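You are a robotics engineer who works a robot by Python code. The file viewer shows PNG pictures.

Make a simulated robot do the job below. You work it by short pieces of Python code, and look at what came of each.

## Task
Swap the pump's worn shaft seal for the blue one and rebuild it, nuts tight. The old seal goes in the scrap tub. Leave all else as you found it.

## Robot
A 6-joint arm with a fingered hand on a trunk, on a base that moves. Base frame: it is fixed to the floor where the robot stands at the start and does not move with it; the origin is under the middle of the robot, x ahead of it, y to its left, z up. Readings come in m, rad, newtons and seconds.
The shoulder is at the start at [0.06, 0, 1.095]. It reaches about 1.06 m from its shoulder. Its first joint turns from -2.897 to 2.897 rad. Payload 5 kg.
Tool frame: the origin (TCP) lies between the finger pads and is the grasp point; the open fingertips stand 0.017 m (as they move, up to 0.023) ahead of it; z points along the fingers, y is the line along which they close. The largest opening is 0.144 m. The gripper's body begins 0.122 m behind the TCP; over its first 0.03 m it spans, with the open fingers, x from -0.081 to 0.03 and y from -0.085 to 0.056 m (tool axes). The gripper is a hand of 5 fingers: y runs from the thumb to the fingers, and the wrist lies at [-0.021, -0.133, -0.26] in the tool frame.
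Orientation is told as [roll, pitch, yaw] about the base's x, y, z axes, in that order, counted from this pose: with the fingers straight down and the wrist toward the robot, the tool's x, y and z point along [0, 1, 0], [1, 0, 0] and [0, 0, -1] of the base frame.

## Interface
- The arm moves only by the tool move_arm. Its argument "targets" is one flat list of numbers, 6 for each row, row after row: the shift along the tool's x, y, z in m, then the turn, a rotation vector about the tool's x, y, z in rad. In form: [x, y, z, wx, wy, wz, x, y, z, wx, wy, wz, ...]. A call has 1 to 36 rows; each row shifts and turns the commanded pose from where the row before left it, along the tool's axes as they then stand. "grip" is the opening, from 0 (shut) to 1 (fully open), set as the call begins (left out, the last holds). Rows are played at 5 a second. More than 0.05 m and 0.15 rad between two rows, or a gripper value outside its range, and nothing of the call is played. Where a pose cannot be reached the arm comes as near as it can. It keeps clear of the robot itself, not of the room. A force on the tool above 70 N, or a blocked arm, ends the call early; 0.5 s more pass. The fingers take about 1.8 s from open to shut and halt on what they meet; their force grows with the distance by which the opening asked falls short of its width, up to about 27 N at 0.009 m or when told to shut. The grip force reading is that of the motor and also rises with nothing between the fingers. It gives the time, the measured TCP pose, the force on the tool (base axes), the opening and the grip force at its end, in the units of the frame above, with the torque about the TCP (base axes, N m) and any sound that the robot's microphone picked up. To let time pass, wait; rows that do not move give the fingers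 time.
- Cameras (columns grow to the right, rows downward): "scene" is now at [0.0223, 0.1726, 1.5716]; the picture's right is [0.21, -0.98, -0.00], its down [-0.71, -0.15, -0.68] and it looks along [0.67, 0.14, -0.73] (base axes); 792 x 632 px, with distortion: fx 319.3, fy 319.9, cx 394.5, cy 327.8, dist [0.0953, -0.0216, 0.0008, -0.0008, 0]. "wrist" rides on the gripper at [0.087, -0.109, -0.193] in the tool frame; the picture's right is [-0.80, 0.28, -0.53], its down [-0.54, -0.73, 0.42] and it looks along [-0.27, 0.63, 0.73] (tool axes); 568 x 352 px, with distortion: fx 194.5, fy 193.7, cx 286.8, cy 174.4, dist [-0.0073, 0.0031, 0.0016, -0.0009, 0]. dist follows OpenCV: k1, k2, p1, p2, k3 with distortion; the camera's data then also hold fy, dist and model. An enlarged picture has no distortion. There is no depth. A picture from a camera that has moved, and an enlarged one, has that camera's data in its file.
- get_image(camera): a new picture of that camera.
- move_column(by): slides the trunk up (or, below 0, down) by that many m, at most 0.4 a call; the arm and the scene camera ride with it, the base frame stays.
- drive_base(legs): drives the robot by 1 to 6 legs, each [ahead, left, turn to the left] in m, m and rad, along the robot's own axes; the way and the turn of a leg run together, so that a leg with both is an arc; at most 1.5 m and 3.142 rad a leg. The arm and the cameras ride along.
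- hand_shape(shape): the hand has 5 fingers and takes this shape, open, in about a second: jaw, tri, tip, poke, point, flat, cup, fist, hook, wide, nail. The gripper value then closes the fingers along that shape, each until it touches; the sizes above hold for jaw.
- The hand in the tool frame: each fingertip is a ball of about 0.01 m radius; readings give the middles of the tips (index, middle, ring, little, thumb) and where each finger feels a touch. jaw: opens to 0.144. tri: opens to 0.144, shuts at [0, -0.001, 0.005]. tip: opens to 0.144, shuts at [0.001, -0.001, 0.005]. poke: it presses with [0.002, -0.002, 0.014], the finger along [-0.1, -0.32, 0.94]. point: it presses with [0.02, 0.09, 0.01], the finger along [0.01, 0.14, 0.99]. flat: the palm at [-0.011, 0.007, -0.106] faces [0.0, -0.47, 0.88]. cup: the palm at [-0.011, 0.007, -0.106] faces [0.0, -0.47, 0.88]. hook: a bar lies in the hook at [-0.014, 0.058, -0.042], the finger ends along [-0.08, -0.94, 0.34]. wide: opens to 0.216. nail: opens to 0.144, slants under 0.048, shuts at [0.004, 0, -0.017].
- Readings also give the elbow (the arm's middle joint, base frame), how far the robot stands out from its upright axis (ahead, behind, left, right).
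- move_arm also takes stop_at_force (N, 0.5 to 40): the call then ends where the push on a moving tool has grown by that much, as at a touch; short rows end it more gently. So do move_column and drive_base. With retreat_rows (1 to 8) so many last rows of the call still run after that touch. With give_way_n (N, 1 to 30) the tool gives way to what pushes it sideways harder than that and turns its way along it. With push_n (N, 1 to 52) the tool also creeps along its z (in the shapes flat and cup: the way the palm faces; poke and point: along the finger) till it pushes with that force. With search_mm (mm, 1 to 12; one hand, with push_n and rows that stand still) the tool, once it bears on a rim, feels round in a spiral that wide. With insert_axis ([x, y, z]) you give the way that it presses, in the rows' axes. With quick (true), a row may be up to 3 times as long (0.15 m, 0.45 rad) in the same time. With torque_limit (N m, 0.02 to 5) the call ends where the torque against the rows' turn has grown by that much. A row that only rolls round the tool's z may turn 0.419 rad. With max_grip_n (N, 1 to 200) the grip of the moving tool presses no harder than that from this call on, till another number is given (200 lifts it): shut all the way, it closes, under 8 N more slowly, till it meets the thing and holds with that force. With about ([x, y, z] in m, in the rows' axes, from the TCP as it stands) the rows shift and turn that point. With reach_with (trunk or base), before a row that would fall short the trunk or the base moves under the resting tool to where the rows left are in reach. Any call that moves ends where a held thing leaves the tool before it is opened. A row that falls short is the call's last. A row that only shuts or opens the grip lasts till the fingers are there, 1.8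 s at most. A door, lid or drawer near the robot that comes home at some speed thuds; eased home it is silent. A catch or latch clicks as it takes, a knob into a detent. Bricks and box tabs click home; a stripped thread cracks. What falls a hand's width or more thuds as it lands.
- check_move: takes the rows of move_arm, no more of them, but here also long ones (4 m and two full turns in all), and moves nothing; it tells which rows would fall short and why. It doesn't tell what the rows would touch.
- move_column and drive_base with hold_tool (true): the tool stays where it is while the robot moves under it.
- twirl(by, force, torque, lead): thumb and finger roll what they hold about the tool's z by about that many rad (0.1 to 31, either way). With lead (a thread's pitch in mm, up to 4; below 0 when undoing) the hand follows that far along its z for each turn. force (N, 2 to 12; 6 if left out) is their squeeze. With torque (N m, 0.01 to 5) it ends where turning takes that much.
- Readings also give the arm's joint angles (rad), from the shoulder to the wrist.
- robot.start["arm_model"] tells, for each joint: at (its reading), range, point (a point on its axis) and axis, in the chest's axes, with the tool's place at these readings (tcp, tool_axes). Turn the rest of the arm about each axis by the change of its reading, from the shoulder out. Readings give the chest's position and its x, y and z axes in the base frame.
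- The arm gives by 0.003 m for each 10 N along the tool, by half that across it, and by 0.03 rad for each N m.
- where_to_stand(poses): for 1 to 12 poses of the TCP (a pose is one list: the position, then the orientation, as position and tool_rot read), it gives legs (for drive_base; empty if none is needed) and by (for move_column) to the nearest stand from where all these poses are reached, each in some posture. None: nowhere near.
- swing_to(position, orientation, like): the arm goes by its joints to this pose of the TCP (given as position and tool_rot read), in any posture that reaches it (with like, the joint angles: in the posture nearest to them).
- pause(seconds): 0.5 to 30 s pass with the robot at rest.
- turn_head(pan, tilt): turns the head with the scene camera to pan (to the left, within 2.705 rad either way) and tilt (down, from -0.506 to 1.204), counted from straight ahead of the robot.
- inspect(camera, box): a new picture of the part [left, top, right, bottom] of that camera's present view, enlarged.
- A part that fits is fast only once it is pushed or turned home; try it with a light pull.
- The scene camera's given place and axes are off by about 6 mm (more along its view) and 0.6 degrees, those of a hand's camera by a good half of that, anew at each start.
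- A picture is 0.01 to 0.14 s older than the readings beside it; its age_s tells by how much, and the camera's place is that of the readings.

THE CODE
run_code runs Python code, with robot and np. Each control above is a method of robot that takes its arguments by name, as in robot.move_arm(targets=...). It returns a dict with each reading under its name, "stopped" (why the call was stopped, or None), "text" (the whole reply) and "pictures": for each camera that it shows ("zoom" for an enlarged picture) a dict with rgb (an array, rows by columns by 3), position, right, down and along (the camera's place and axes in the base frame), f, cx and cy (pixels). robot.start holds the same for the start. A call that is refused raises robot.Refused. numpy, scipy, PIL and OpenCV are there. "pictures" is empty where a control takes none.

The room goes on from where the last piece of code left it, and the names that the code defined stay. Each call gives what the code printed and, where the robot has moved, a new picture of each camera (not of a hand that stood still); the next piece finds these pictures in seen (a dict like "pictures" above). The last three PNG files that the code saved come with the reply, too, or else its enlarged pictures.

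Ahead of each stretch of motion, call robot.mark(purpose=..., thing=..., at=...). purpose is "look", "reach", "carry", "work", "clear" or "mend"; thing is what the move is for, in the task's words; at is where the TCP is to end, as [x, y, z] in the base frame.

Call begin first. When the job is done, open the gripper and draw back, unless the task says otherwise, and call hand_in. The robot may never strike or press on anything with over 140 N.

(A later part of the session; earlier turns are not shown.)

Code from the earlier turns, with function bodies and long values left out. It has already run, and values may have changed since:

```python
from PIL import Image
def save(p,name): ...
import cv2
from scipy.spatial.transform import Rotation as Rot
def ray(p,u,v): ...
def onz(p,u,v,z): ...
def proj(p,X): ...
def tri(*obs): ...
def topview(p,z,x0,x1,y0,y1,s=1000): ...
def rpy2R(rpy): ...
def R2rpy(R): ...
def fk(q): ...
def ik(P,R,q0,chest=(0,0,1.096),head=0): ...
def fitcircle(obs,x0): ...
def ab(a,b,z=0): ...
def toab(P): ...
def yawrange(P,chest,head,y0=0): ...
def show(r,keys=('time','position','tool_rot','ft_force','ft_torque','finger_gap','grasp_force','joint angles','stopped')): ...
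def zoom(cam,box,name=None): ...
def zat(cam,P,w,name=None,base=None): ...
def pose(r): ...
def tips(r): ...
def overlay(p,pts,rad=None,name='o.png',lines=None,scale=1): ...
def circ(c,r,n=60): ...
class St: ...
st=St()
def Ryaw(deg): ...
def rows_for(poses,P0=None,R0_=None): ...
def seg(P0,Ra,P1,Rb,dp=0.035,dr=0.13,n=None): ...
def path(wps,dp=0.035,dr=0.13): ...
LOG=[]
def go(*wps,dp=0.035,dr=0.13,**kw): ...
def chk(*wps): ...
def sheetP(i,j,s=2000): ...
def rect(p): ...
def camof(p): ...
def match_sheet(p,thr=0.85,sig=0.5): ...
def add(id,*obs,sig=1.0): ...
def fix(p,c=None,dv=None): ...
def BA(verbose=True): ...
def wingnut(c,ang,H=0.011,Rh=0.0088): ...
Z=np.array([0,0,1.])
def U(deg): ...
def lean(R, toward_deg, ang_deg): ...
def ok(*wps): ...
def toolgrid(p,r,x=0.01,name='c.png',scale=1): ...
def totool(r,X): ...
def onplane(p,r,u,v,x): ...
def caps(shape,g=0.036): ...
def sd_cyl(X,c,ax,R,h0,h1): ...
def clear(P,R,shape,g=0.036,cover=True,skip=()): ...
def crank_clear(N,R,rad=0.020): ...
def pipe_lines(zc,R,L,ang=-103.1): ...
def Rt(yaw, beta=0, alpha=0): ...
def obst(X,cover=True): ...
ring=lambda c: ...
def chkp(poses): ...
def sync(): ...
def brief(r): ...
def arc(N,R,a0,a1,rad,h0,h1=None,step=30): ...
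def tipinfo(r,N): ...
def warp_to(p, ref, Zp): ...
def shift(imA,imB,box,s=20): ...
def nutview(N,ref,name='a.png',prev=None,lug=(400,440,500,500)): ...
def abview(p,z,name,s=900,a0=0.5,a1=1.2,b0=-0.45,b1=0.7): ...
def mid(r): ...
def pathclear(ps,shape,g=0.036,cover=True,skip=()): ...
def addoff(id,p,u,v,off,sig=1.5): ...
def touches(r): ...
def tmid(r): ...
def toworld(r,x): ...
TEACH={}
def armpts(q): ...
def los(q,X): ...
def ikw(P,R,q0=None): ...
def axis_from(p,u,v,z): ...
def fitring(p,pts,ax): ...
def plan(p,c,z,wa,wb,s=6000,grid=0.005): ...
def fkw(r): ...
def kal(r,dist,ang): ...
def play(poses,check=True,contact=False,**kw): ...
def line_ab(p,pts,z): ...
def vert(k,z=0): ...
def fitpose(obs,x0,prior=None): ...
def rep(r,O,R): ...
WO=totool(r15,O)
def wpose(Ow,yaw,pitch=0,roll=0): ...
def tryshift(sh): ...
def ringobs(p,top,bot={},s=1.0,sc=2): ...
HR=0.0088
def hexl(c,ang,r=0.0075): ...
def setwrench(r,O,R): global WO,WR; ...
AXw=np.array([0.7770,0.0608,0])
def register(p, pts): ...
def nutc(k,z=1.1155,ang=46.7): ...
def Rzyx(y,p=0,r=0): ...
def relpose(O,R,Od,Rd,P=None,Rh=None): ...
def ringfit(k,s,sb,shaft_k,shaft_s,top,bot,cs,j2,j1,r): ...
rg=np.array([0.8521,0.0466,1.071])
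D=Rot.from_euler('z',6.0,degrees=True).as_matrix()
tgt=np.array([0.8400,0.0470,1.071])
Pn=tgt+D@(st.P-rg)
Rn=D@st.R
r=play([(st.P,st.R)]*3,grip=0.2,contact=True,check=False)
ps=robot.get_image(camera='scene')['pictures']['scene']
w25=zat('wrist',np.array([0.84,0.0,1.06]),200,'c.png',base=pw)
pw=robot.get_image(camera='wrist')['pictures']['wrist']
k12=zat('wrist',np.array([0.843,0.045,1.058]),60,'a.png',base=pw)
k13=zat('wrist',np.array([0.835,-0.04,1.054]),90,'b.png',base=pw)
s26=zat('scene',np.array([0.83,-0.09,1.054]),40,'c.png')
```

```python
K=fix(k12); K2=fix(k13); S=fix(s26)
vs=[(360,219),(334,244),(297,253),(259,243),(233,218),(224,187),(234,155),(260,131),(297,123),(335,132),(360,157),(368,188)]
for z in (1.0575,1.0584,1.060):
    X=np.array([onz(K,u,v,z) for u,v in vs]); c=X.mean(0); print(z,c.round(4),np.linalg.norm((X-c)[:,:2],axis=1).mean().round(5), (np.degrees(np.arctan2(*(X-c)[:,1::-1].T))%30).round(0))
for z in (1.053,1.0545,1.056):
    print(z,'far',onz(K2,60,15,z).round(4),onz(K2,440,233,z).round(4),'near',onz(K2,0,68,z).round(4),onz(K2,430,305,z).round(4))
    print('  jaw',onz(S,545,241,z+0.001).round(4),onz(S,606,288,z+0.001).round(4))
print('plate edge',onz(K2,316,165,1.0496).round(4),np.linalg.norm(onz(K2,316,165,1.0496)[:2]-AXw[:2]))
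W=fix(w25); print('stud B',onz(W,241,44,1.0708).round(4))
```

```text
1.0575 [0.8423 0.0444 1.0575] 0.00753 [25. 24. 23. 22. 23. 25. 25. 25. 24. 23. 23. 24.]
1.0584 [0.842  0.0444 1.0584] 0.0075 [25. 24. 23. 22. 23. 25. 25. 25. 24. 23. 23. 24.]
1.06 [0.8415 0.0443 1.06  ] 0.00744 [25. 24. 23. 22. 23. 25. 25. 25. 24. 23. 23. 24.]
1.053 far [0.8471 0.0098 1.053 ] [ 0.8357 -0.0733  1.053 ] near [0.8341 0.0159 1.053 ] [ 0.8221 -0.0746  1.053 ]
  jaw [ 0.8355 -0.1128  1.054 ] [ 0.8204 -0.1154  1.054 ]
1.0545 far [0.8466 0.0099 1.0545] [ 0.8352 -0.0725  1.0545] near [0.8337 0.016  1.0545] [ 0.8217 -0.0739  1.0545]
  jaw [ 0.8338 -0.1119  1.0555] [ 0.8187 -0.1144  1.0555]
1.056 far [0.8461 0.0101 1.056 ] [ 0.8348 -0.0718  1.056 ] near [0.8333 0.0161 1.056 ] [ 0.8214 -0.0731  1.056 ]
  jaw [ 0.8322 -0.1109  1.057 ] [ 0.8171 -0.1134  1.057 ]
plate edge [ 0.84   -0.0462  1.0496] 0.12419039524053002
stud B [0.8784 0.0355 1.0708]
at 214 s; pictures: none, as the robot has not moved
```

```python
for a,b in [((184,134),(10,408)),((203,144),(35,402)),((224,155),(62,398)),((248,167),(92,392)),((272,180),(120,388))]:
    print(tri((K2,*a),(S,*b)))
for r in LOG:
    if r.get('shape')=='tri': print(r['time'],r['finger_gap'],r['grasp_force'],r['fingertips'],r.get('touch'))
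print(TEACH.keys())
```

```text
(array([ 0.834 , -0.0173,  1.058 ]), [0.0004, 0.0004])
(array([ 0.8335, -0.0212,  1.0579]), [0.0003, 0.0003])
(array([ 0.8333, -0.0258,  1.0571]), [0.0004, 0.0004])
(array([ 0.833 , -0.0308,  1.0566]), [0.0004, 0.0004])
(array([ 0.8326, -0.0358,  1.0559]), [0.0007, 0.0007])
154.4 0.0741 0.1 [[0.0125, 0.0462, 0.0061], [-0.013, 0.0469, 0.0065], [-0.0346, -0.0095, -0.0784], [-0.0506, -0.0124, -0.088], [0.0007, -0.0477, 0.0037]] None
156.4 0.0741 0.1 [[0.0125, 0.0462, 0.0061], [-0.013, 0.0469, 0.0065], [-0.0346, -0.0095, -0.0784], [-0.0506, -0.0124, -0.088], [0.0007, -0.0477, 0.0037]] None
158.3 0.0328 22.0 [[0.0124, 0.024, 0.0054], [-0.0127, 0.0262, 0.0057], [-0.0346, -0.0095, -0.0822], [-0.0507, -0.0112, -0.0897], [0.0006, -0.0307, 0.0038]] [[0.0101, 0.0166, 0.0061], [-0.0098, 0.0196, 0.0046], None, None, [-0.0012, -0.0224, 0.004]]
159.9 0.0312 22.2 [[0.0124, 0.024, 0.0054], [-0.0138, 0.0273, 0.0062], [-0.0352, -0.007, -0.0932], [-0.0518, -0.0074, -0.0995], [0.0006, -0.0307, 0.0038]] [[0.0094, 0.0167, 0.0052], [-0.0089, 0.0199, 0.0063], None, None, [-0.0006, -0.0221, 0.0047]]
164.8 0.0309 21.9 [[0.0133, 0.024, 0.0059], [-0.0138, 0.0273, 0.0062], [-0.0364, -0.0065, -0.0932], [-0.0518, -0.0073, -0.0998], [0.0018, -0.0302, 0.0038]] [[0.0097, 0.0173, 0.0058], [-0.0098, 0.0188, 0.0063], None, None, [-0.0014, -0.0224, 0.0051]]
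166.8 0.0306 22.6 [[0.0135, 0.0228, 0.0059], [-0.0138, 0.0273, 0.0062], [-0.0364, -0.0065, -0.0932], [-0.0518, -0.0073, -0.0998], [0.0018, -0.0302, 0.0038]] [[0.0103, 0.0163, 0.0063], [-0.01, 0.0187, 0.0062], None, None, [-0.0023, -0.0221, 0.0033]]
167.1 0.0306 22.5 [[0.0135, 0.0228, 0.0059], [-0.0138, 0.0273, 0.0062], [-0.0364, -0.0065, -0.0932], [-0.0518, -0.0073, -0.0998], [0.0018, -0.0302, 0.0038]] [[0.01, 0.0176, 0.0065], [-0.0093, 0.0191, 0.0057], None, None, [-0.0022, -0.0215, 0.0044]]
169.0 0.0725 0.1 [[0.012, 0.0467, 0.0045], [-0.0118, 0.0455, 0.0056], [-0.0355, -0.0102, -0.0793], [-0.0522, -0.0107, -0.0884], [0.0, -0.0485, 0.0041]] None
172.9 0.0726 0.1 [[0.012, 0.0467, 0.0045], [-0.0118, 0.0455, 0.0056], [-0.036, -0.0095, -0.078], [-0.0514, -0.012, -0.0872], [0.0, -0.0485, 0.0041]] None
dict_keys(['R_stud', 'R_table', 'L_stud', 'L_table', 'B_stud', 'B_table', 'cover_on', 'cover_up', 'cover_table', 'wrench_tray'])
at 214 s; pictures: none, as the robot has not moved
```

```python
Ow=np.array([0.8420,0.0444,1.0584]); wd=83.6; L=0.119
Rg=Ryaw(wd-90)
Gm=Ow-L*U(wd); Gm[2]=1.0525
TT=np.array([0.0003,-0.0007,0.005])
Pg=Gm-Rg@TT
Pup=Pg+Z*0.030
print(Pg,clear(Pup,Rg,'tri',0.144,cover=False),clear(Pg,Rg,'tri',0.022,cover=False))
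robot.mark(purpose='reach',thing='wrench',at=[float(x) for x in Pg])
r=go((st.P+Z*0.022,st.R,0.012),(Pup,Rg,0.015)); brief(r)
r=robot.hand_shape(shape='tri'); st.r=r; brief(r)
r=play(seg(Pup,Rg,Pg+Z*0.018,Rg,n=8),grip=0.022/0.144,max_grip_n=200); brief(r); print(r['fingertips'])
ps=robot.get_image(camera='scene')['pictures']['scene']; pw=robot.get_image(camera='wrist')['pictures']['wrist']
s27=zat('scene',Gm+Z*0.01,60,'b.png',base=ps)
w27=zat('wrist',Gm+np.array([0,0.04,0]),200,'c.png',base=pw)
```

```text
[ 0.8294 -0.0742  1.0575] (0.023, 'plate') (0.0004, 'plate')
t 215.8 P [0.8286, -0.0735, 1.0892] rot [-0.1  0.3 -6.3] F [0.2, 0.3, 0.3] T [0.02, -0.02, -0.01] gap 0.0301 gf 0.1 stop None []
t 216.7 P [0.8286, -0.0734, 1.0891] rot [ 0.1  0.5 -6.2] F [0.5, 0.5, 0.2] T [0.0, -0.01, -0.05] gap 0.135 gf 0.1 stop None []
t 218.9 P [0.8293, -0.0756, 1.0765] rot [-0.1 -0.1 -6.3] F [-0.5, -0.5, -0.6] T [0.06, 0.04, 0.01] gap 0.0241 gf 0.3 stop None []
[[0.012, 0.02, 0.0061], [-0.0125, 0.0204, 0.0058], [-0.0351, -0.0101, -0.0791], [-0.0507, -0.0121, -0.0884], [-0.0001, -0.0254, 0.004]]
at 219 s; pictures: scene, wrist, b.png, c.png
```

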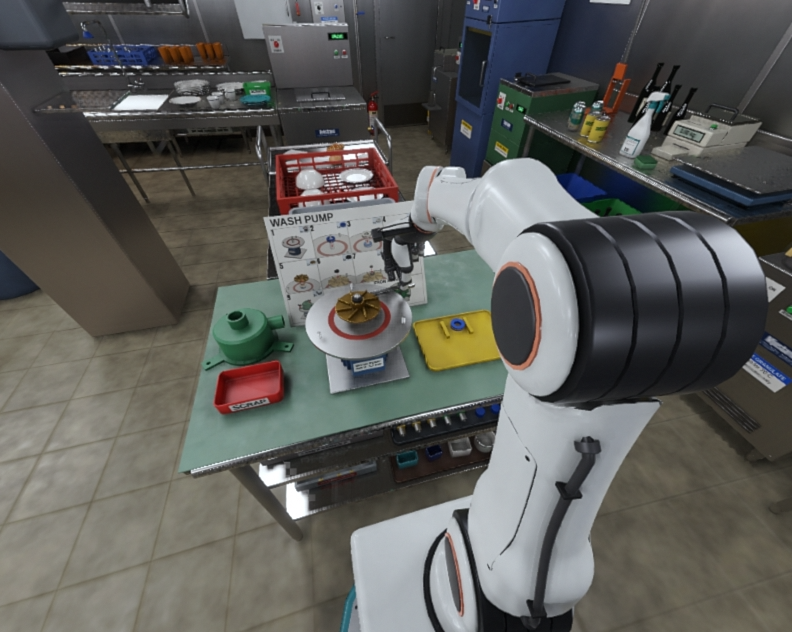

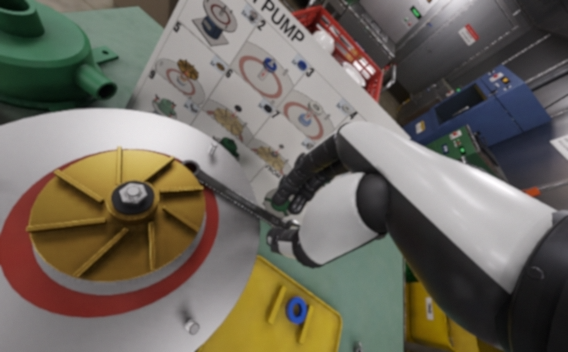

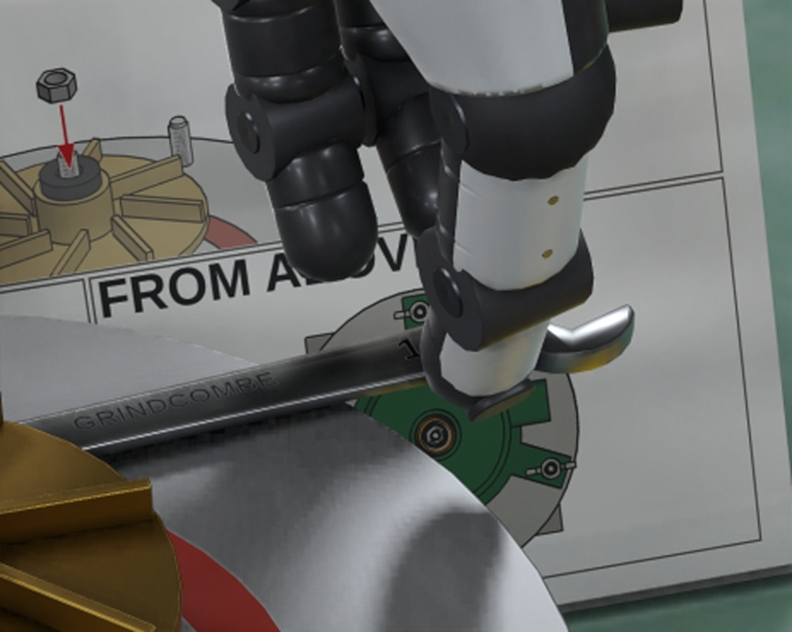

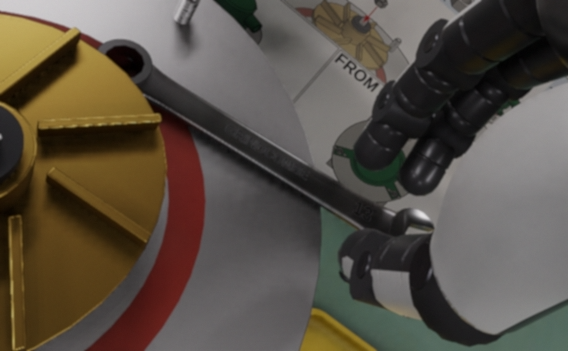

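```python
k14=zat('wrist',Gm+np.array([0.003,0.03,0.002]),70,'a.png')
K=fix(k14); S=fix(s27)
def wl(O,R):
    h=[[O+R@np.array([x,y,z]) for x in (-0.015,-0.135)] for y in (-0.0065,0.0065) for z in (-0.0024,-0.0064)]
    return h+[[O+R@(0.0102*U(a)) for a in range(0,361,15)]]
Rw_=Rzyx(wd)
overlay(K,[toworld(st.r,np.array(t)) for t in np.array(st.r['fingertips'])[[0,1,4]]],0.01,'b.png',lines=wl(Ow,Rw_)+[circ(AXw+Z*1.0496,0.125,200)],scale=2)
overlay(S,[toworld(st.r,np.array(t)) for t in np.array(st.r['fingertips'])[[0,1,4]]],0.01,'c.png',lines=wl(Ow,Rw_)+[circ(AXw+Z*1.0496,0.125,200)])
```

```text
at 219 s; pictures: a.png, b.png, c.png
```

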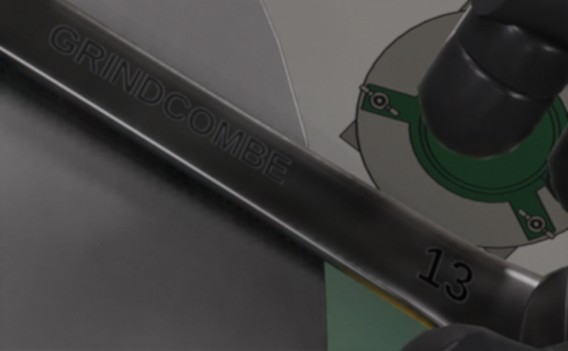

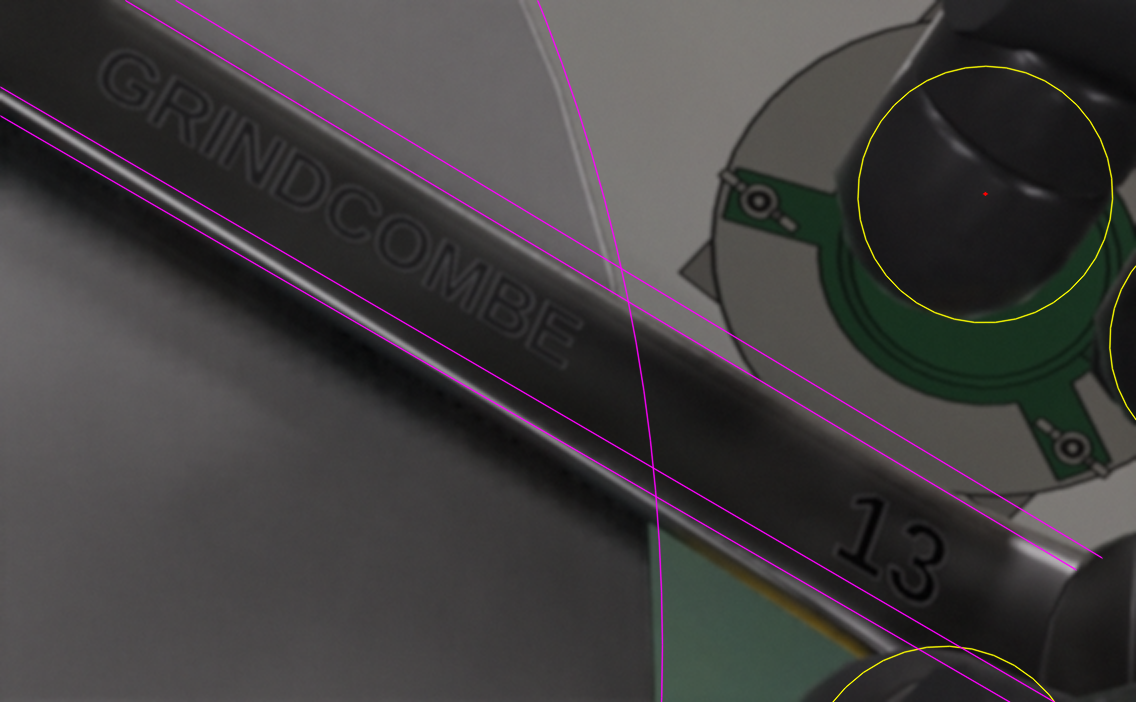

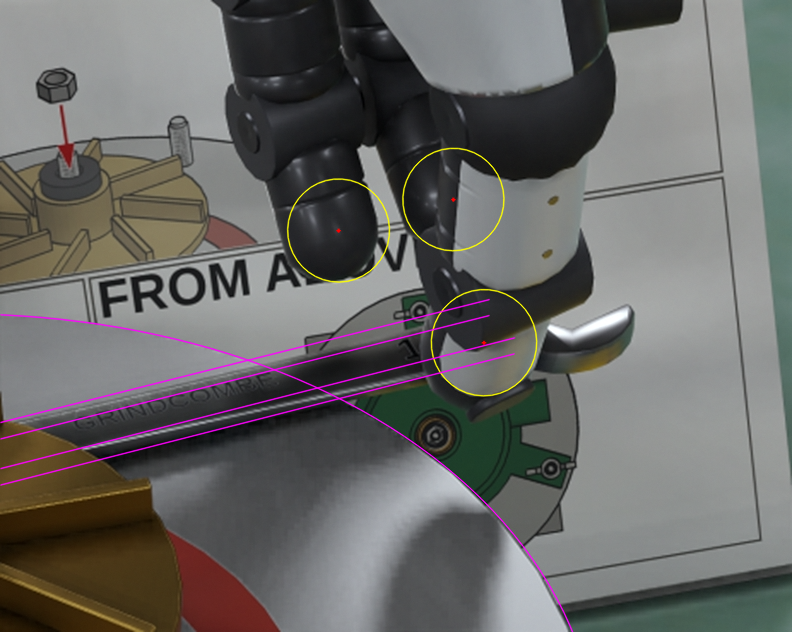

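```python
print(st.P)
Pg2=Pg+Rg[:,1]*0.0025; Pg2[2]=1.057
r=go((Pg2+Z*0.008,Rg,0.006),(Pg2,Rg,0.004),stop_at_force=2.5); brief(r); print(r['fingertips'])
if not r['stopped']:
    r=play([(st.P,st.R)]*4,grip=0,max_grip_n=15,contact=True,check=False); brief(r); print(r['fingertips'])
ps=robot.get_image(camera='scene')['pictures']['scene']; pw=robot.get_image(camera='wrist')['pictures']['wrist']
s28=zat('scene',Gm+Z*0.01,60,'b.png',base=ps)
w28=zat('wrist',Gm+np.array([0,0.04,0]),200,'c.png',base=pw)
```

```text
[ 0.8294 -0.0748  1.0759]
t 220.5 P [0.8326, -0.0749, 1.058] rot [-0.1 -0.1 -6.3] F [0.6, -0.1, 0.0] T [-0.01, 0.0, 0.04] gap 0.0216 gf 0.0 stop None []
[[0.013, 0.021, 0.0051], [-0.0116, 0.0214, 0.0052], [-0.0351, -0.0101, -0.0791], [-0.0523, -0.012, -0.0877], [-0.0004, -0.0223, 0.0035]]
t 222.0 P [0.8326, -0.0747, 1.0578] rot [-0.2 -0.1 -6.3] F [0.2, -0.9, 0.0] T [0.0, 0.02, -0.01] gap 0.0136 gf 15.2 stop None ['mean force: [0.08, 0.11, 0.04]', 'touch: [[0.0137, 0.0082, 0.0043], [-0.0134, 0.0109, 0.0054], -, -, [-0.0009, -0.0058, 0.0051]]']
[[0.0124, 0.017, 0.005], [-0.0125, 0.0181, 0.0046], [-0.0356, -0.0091, -0.0892], [-0.0512, -0.0094, -0.0969], [0.0, -0.0151, 0.0039]]
at 222 s; pictures: scene, wrist, b.png, c.png
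```

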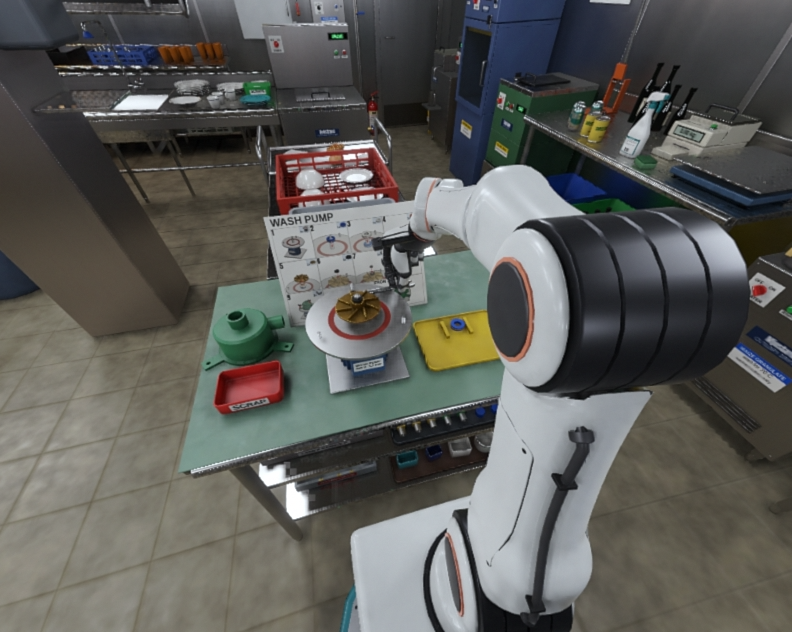

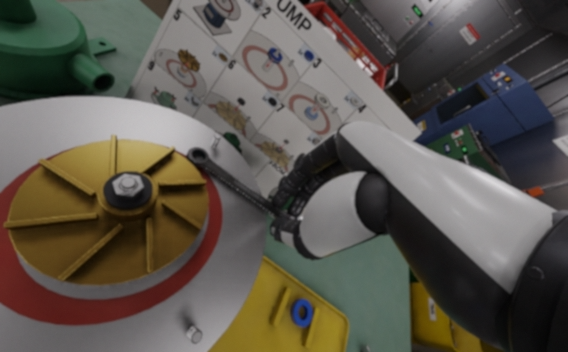

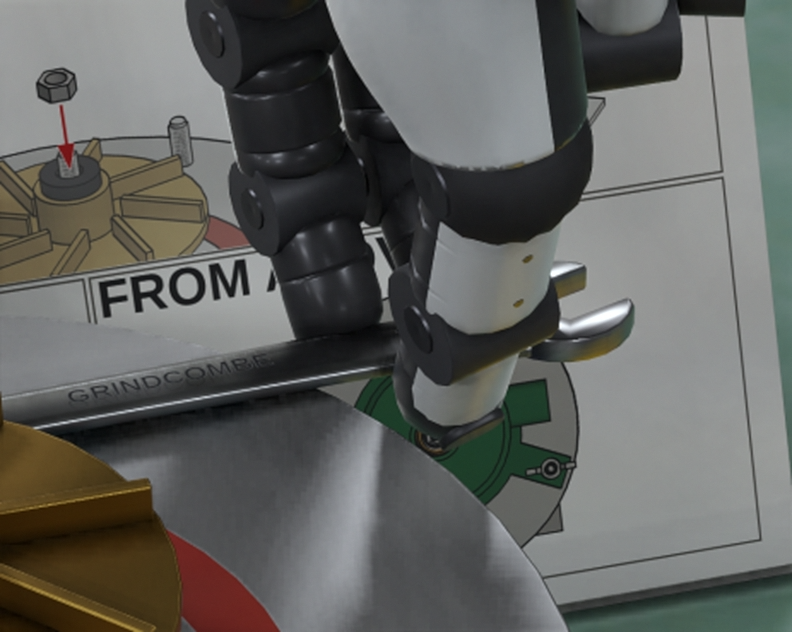

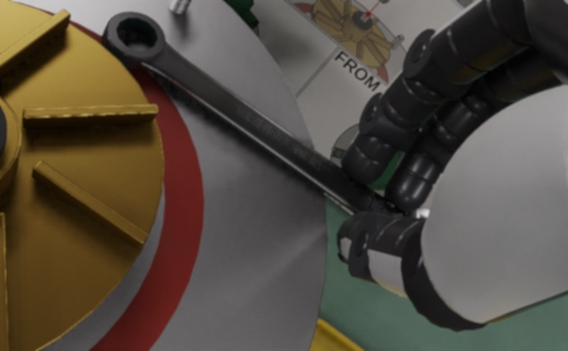

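```python
W=fix(w28); Oc=onz(W,134,33,1.0586); print(Oc)
TEACH['wrench_park']=r
Pm,Rm=pose(r)
hc=toworld(r,np.array([0,0.0015,0.0048])); wd2=np.degrees(np.arctan2(*(Oc-hc)[1::-1])); print(wd2,np.linalg.norm((Oc-hc)[:2]))
setwrench(r,Oc,Rzyx(wd2,-1.0,0)); print(WO)
Ph,Rh=wpose(AXw+Z*(1.1196+HR+0.006),76.7,0,0)
print(Ph,Rot.from_matrix(Rh@Ryaw(0).T).as_euler('ZYX',degrees=True))
robot.mark(purpose='carry',thing='wrench',at=[float(x) for x in Ph])
r=play([(st.P,st.R)]*1,grip=0,max_grip_n=200,contact=True,check=False); brief(r)
P0=st.P.copy()
r=go((P0+Z*0.012,st.R,0.006),(P0+Z*0.058,st.R,0.016),(P0*0.6+Ph*0.4+Z*(Ph[2]-P0[2])*0.6+Z*0.002,st.R,0.02),(Ph,Rh,0.016)); brief(r); print(r['fingertips'])
ps=robot.get_image(camera='scene')['pictures']['scene']; pw=robot.get_image(camera='wrist')['pictures']['wrist']
k15=zat('wrist',AXw+Z*1.122,60,'a.png',base=pw)
s29=zat('scene',AXw+Z*1.122,24,'b.png',base=ps)
s29b=zat('scene',AXw+Z*1.122-0.07*U(76.7),90,'c.png',base=ps); r29=r
```

```text
[0.8527 0.0421 1.0586]
80.98721726870576 0.1184695336998884
[ 0.1183  0.0071 -0.0011]
[ 0.7483 -0.0542  1.1357] [-10.5892  -0.01    -1.1708]
t 222.5 P [0.8326, -0.0747, 1.0579] rot [-0.1 -0.1 -6.3] F [0.1, 0.1, 1.2] T [0.05, -0.04, 0.0] gap 0.0134 gf 27.6 stop None ['mean force: [0.09, 0.36, 0.41]', 'touch: [[0.0124, 0.0102, 0.0066], [-0.0125, 0.0098, 0.0076], -, -, [-0.001, -0.0069, 0.0046]]']
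t 223.4 P [0.8315, -0.0761, 1.0605] rot [-0.1 -0.1 -6.3] F [-0.4, -0.2, -1.0] T [0.01, 0.0, -0.02] gap 0.0001 gf 0.1 stop stopped in row 3: the held thing left the tool; the commanded pose is now the measured one ['stopped in row 3: the held thing left the tool; the commanded pose is now the measured one']
[[0.0119, 0.0123, 0.0057], [-0.012, 0.0108, 0.0063], [-0.0355, -0.01, -0.0793], [-0.0516, -0.0128, -0.0881], [-0.0005, -0.0077, 0.0044]]
at 224 s; pictures: scene, wrist, a.png, b.png, c.png
```

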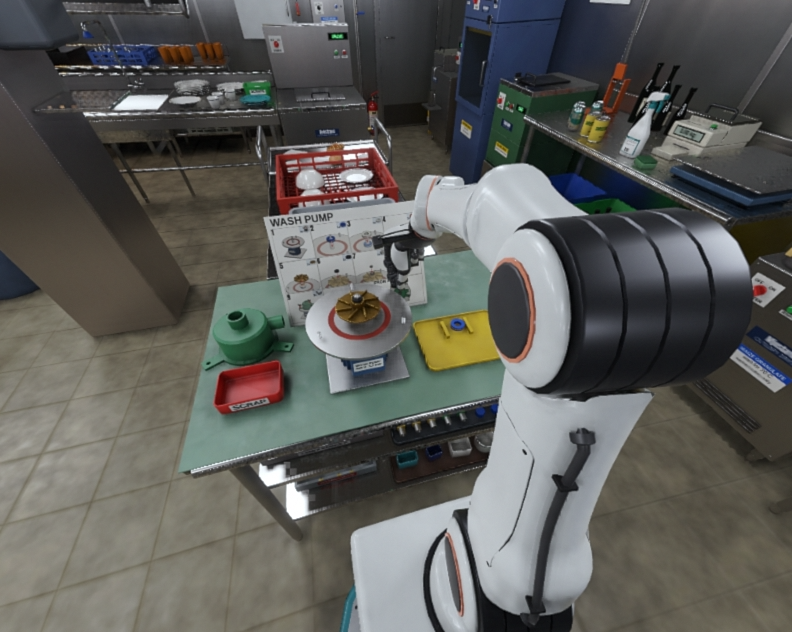

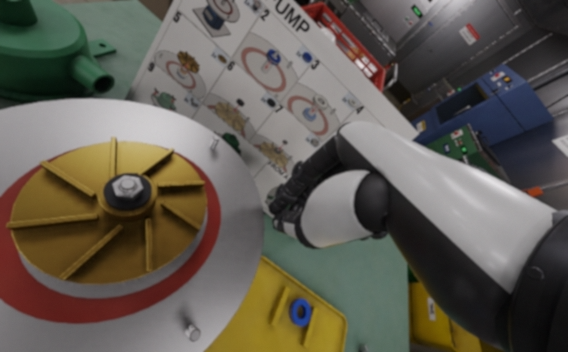

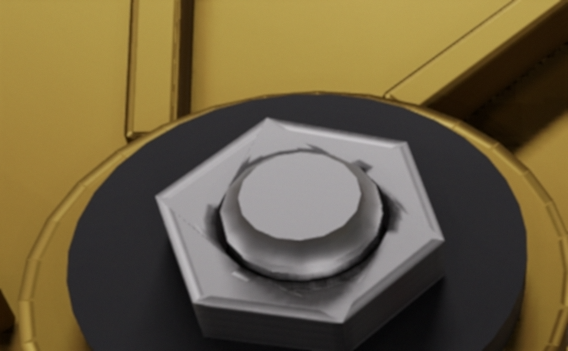

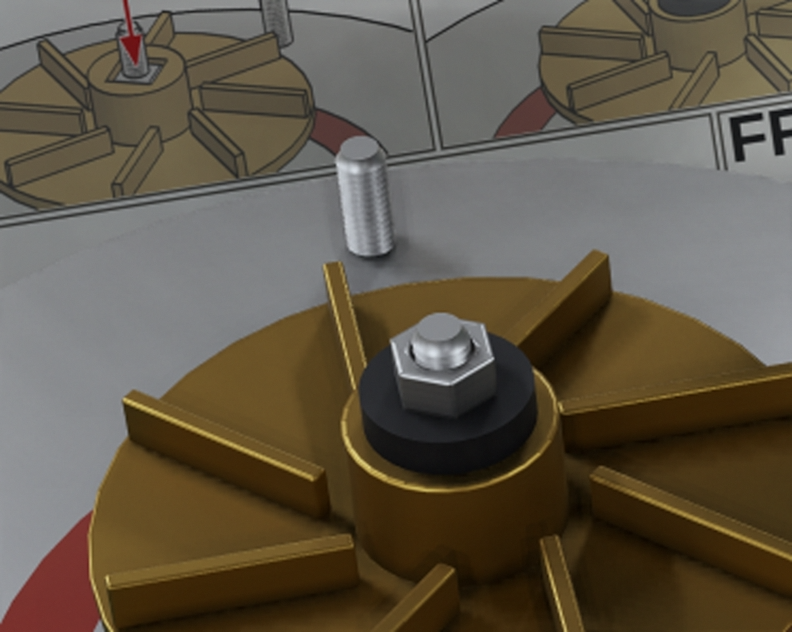

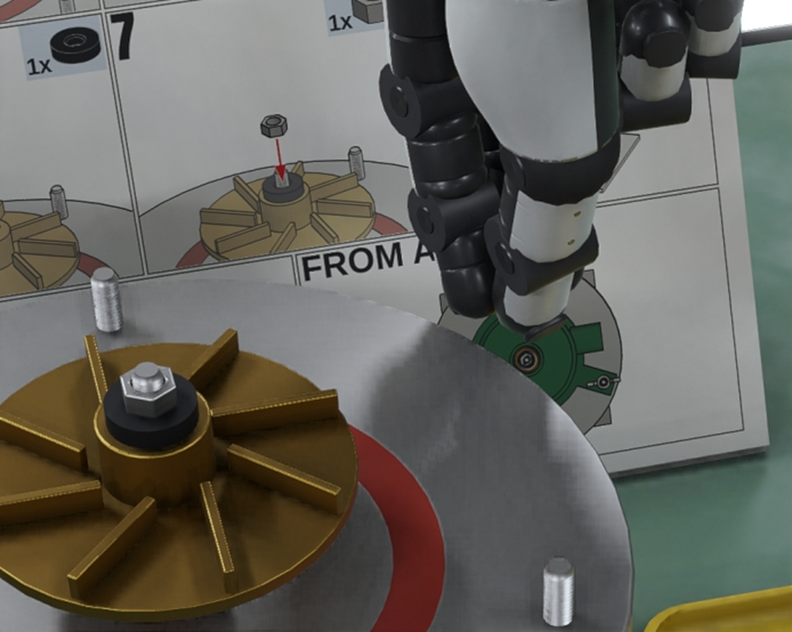

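```python
print(r['text'])
s30=zoom('scene',[330,250,530,410],'a.png')
w30=zoom('wrist',[160,130,460,352],'b.png')
s31=zoom('scene',[160,200,620,560],'c.png')
```

```text
time: 223.4
position: [0.8315, -0.0761, 1.0605]
tool_rot: [-0.002, -0.001, -0.11]
ft_force: [-0.4, -0.2, -1.0]
ft_torque: [0.01, 0.0, -0.02]
finger_gap: 0.0001
grasp_force: 0.1
shape: tri
fingertips: [[0.0119, 0.0123, 0.0057], [-0.012, 0.0108, 0.0063], [-0.0355, -0.01, -0.0793], [-0.0516, -0.0128, -0.0881], [-0.0005, -0.0077, 0.0044]]
joint angles: [0.148, 0.103, 0.0, 1.861, 0.129, 0.661, -0.642]
elbow: [0.3293, 0.0637, 1.4439]
joints allow a turn about the tool's z of: [0.0, -1.745]
trunk travel left (down, up): [-0.504, 0.086]
robot x, y, heading: [0.2036, 0.1058, -0.232]
stands out: [0.727, 0.319, 0.319, 0.319]
chest position: [0.2024, 0.1053, 1.0944]
chest axes: [[0.9732, -0.23, -0.001], [0.23, 0.9732, -0.0002], [0.001, 0.0, 1.0]]
head pan, tilt: [-0.248, 0.799]
stopped in row 3: the held thing left the tool; the commanded pose is now the measured one
at 224 s; pictures: a.png, b.png, c.png
```

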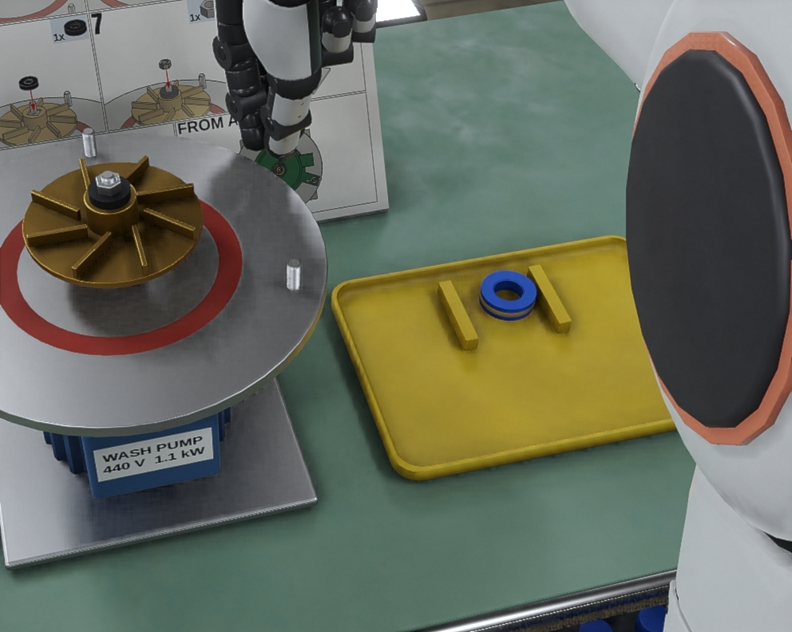

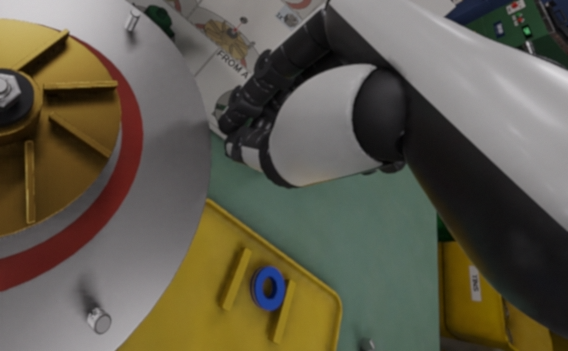

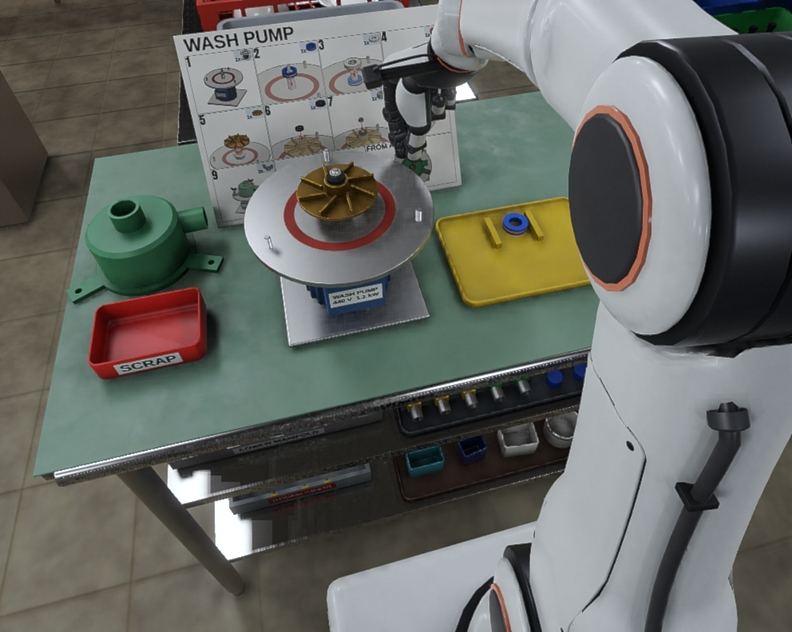

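```python
r=robot.pause(seconds=0.5); st.r=r; brief(r)
ps=robot.get_image(camera='scene')['pictures']['scene']; pw=robot.get_image(camera='wrist')['pictures']['wrist']
Image.fromarray(cv2.resize(ps['rgb'],None,fx=2,fy=2,interpolation=cv2.INTER_CUBIC)).save('a.png')
Image.fromarray(cv2.resize(pw['rgb'],None,fx=2.5,fy=2.5,interpolation=cv2.INTER_CUBIC)).save('b.png')
w31=zoom('wrist',[230,180,330,242],'c.png')
```

```text
t 224.4 P [0.8314, -0.0761, 1.0606] rot [-0.2 -0.1 -6.3] F [-0.7, -0.5, -0.1] T [0.0, 0.0, 0.0] gap 0.0001 gf 26.8 stop None ['mean force: [0.08, -0.12, 0.04]']
at 224 s; pictures: scene, wrist, a.png, b.png, c.png
```

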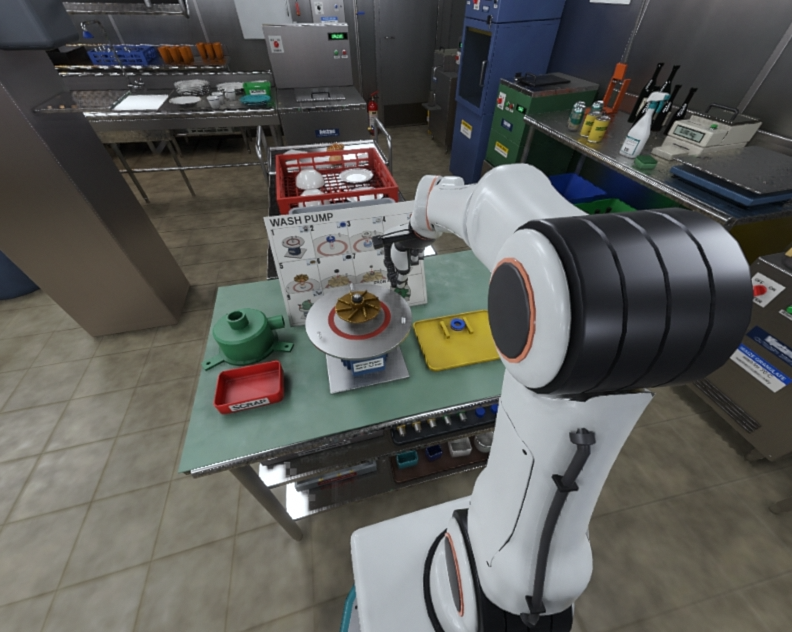

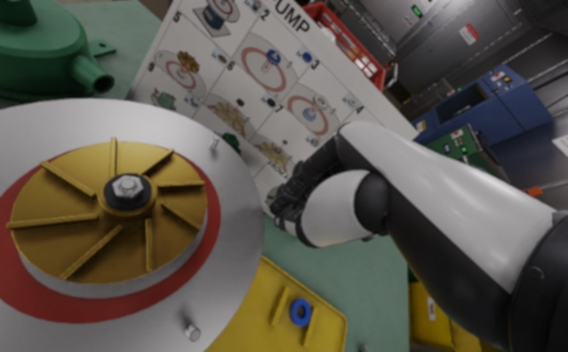

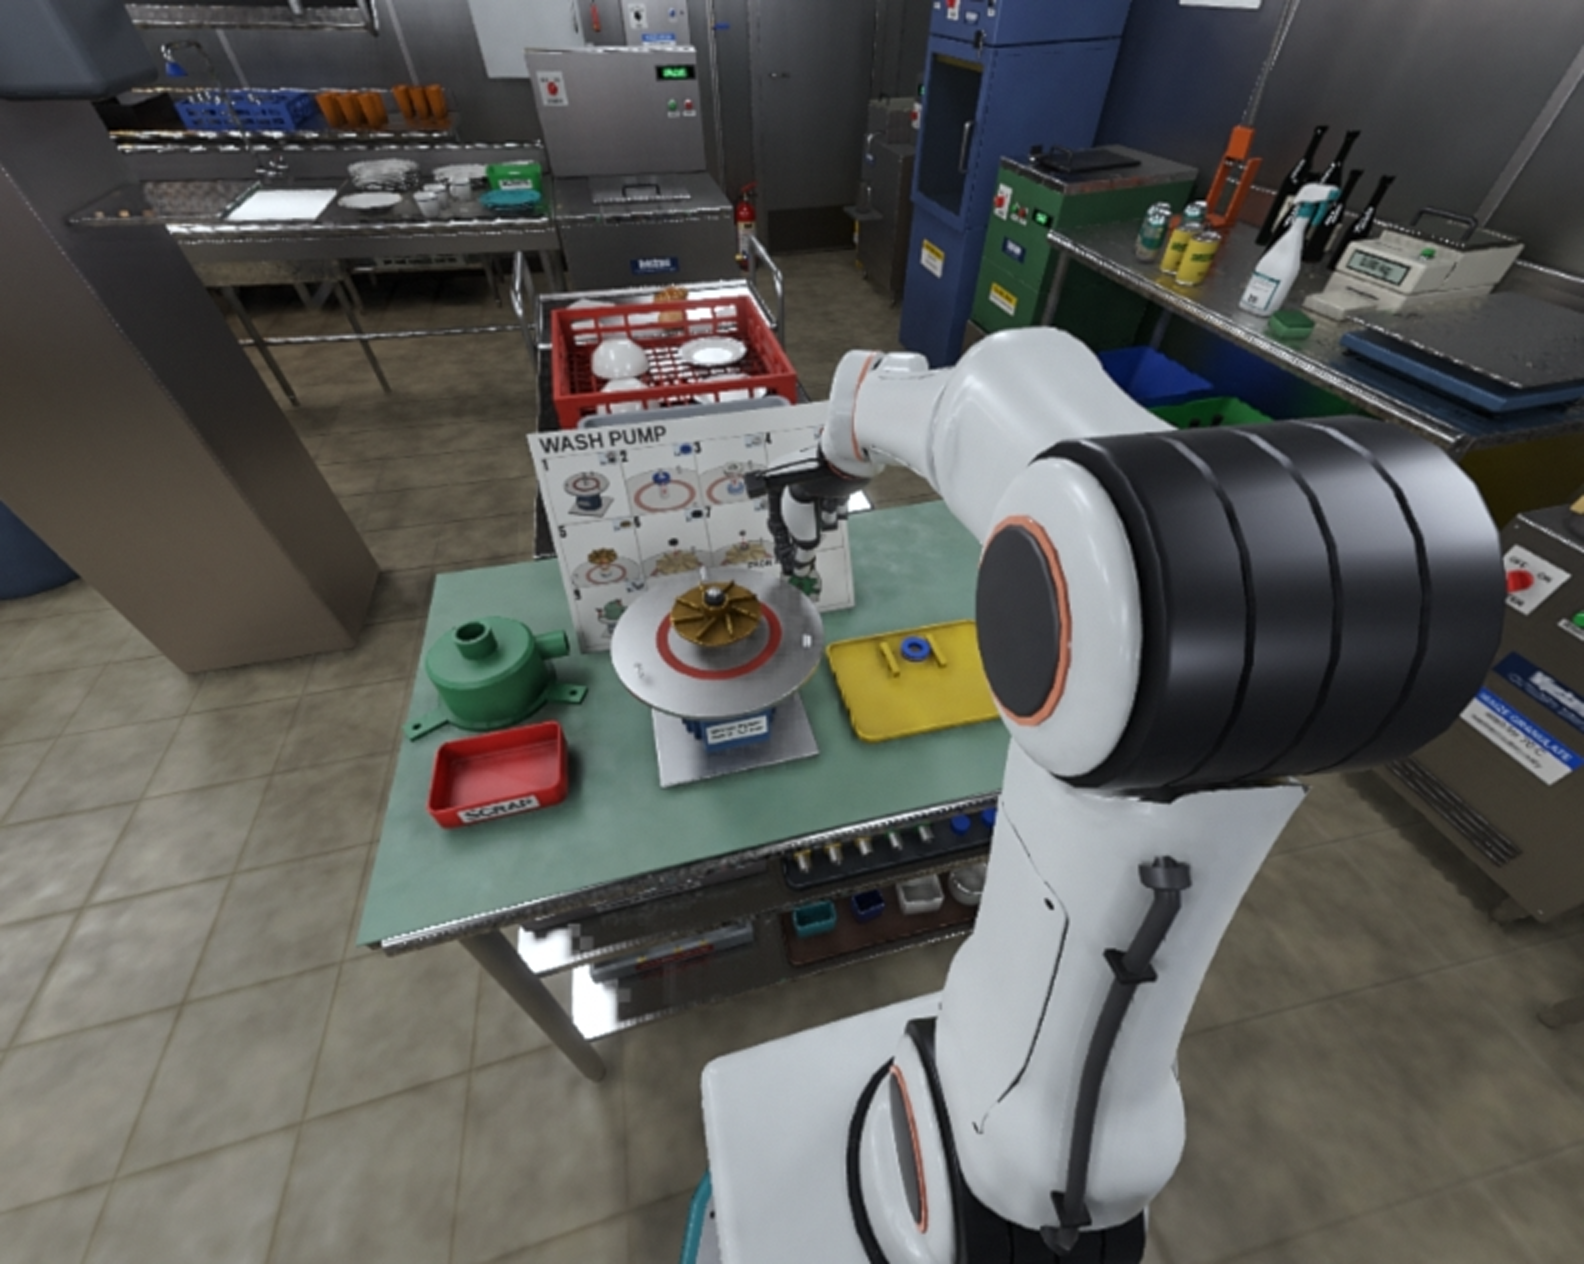

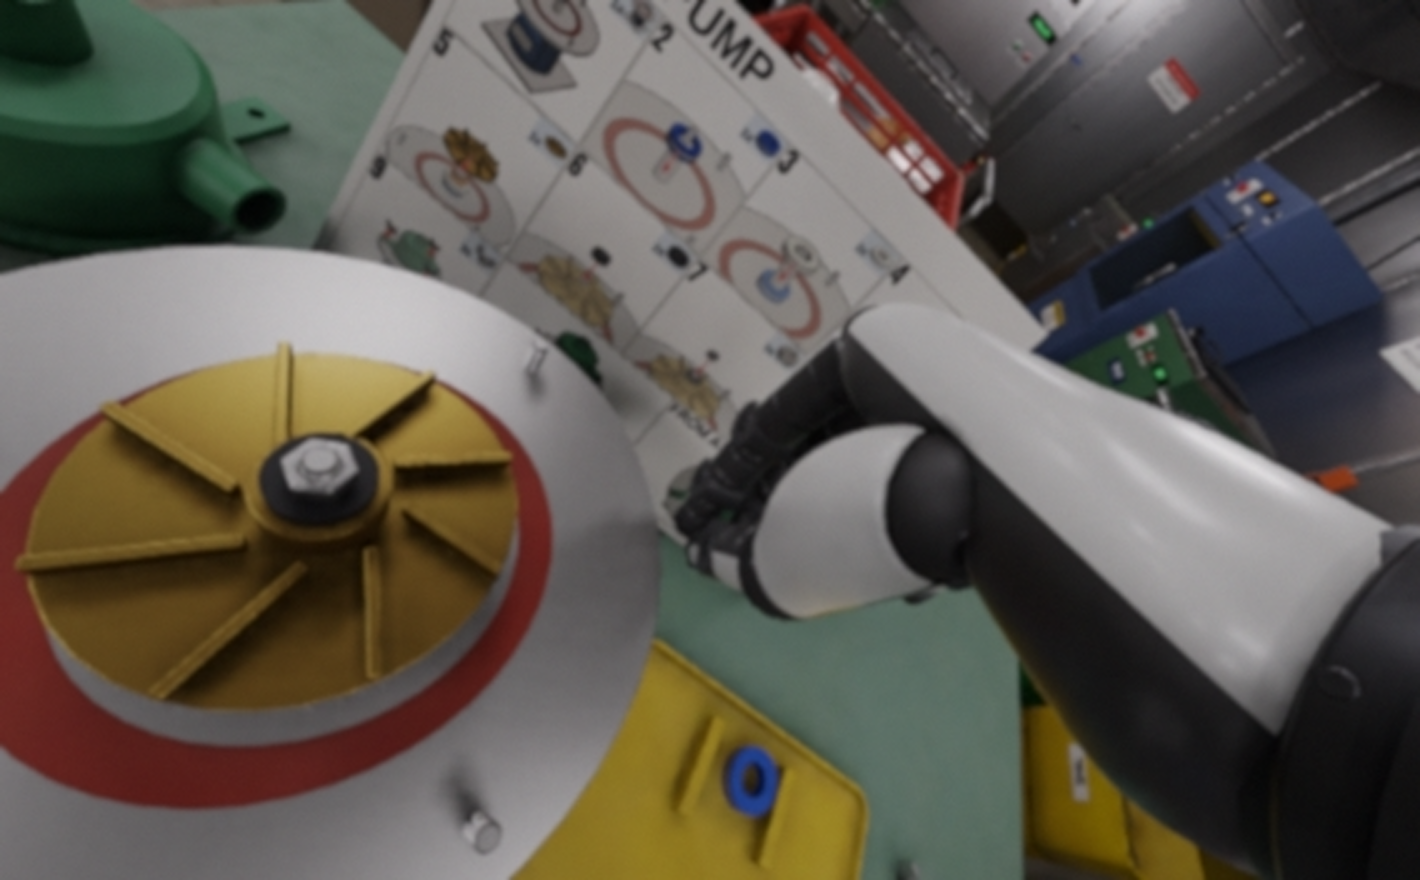

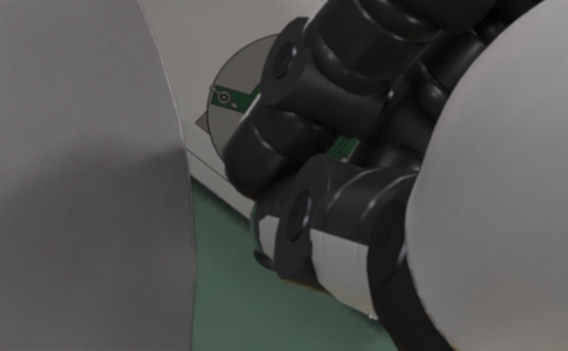

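```python
zoom('scene',[200,270,340,382],'a.png'); zoom('scene',[250,130,450,290],'b.png'); zoom('wrist',[290,200,535,352],'c.png')
```

```text
at 224 s; pictures: a.png, b.png, c.png
```

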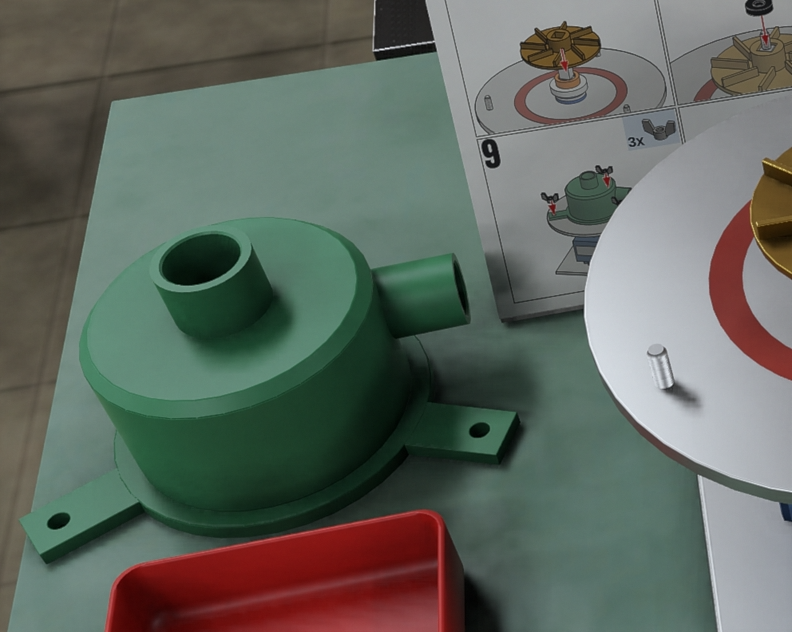

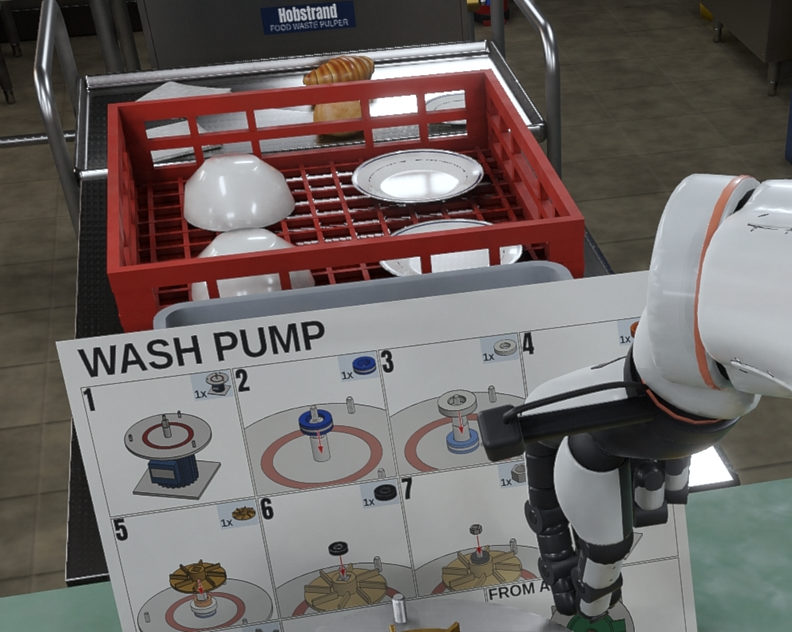

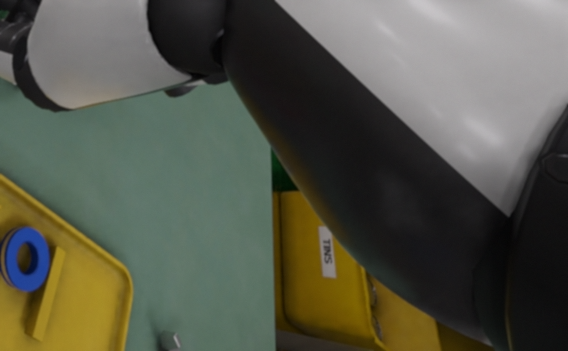

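```python
zoom('scene',[0,180,300,420],'a.png'); zoom('scene',[0,380,316,632],'b.png'); zoom('scene',[230,400,520,632],'c.png')
```

```text
at 224 s; pictures: a.png, b.png, c.png
```

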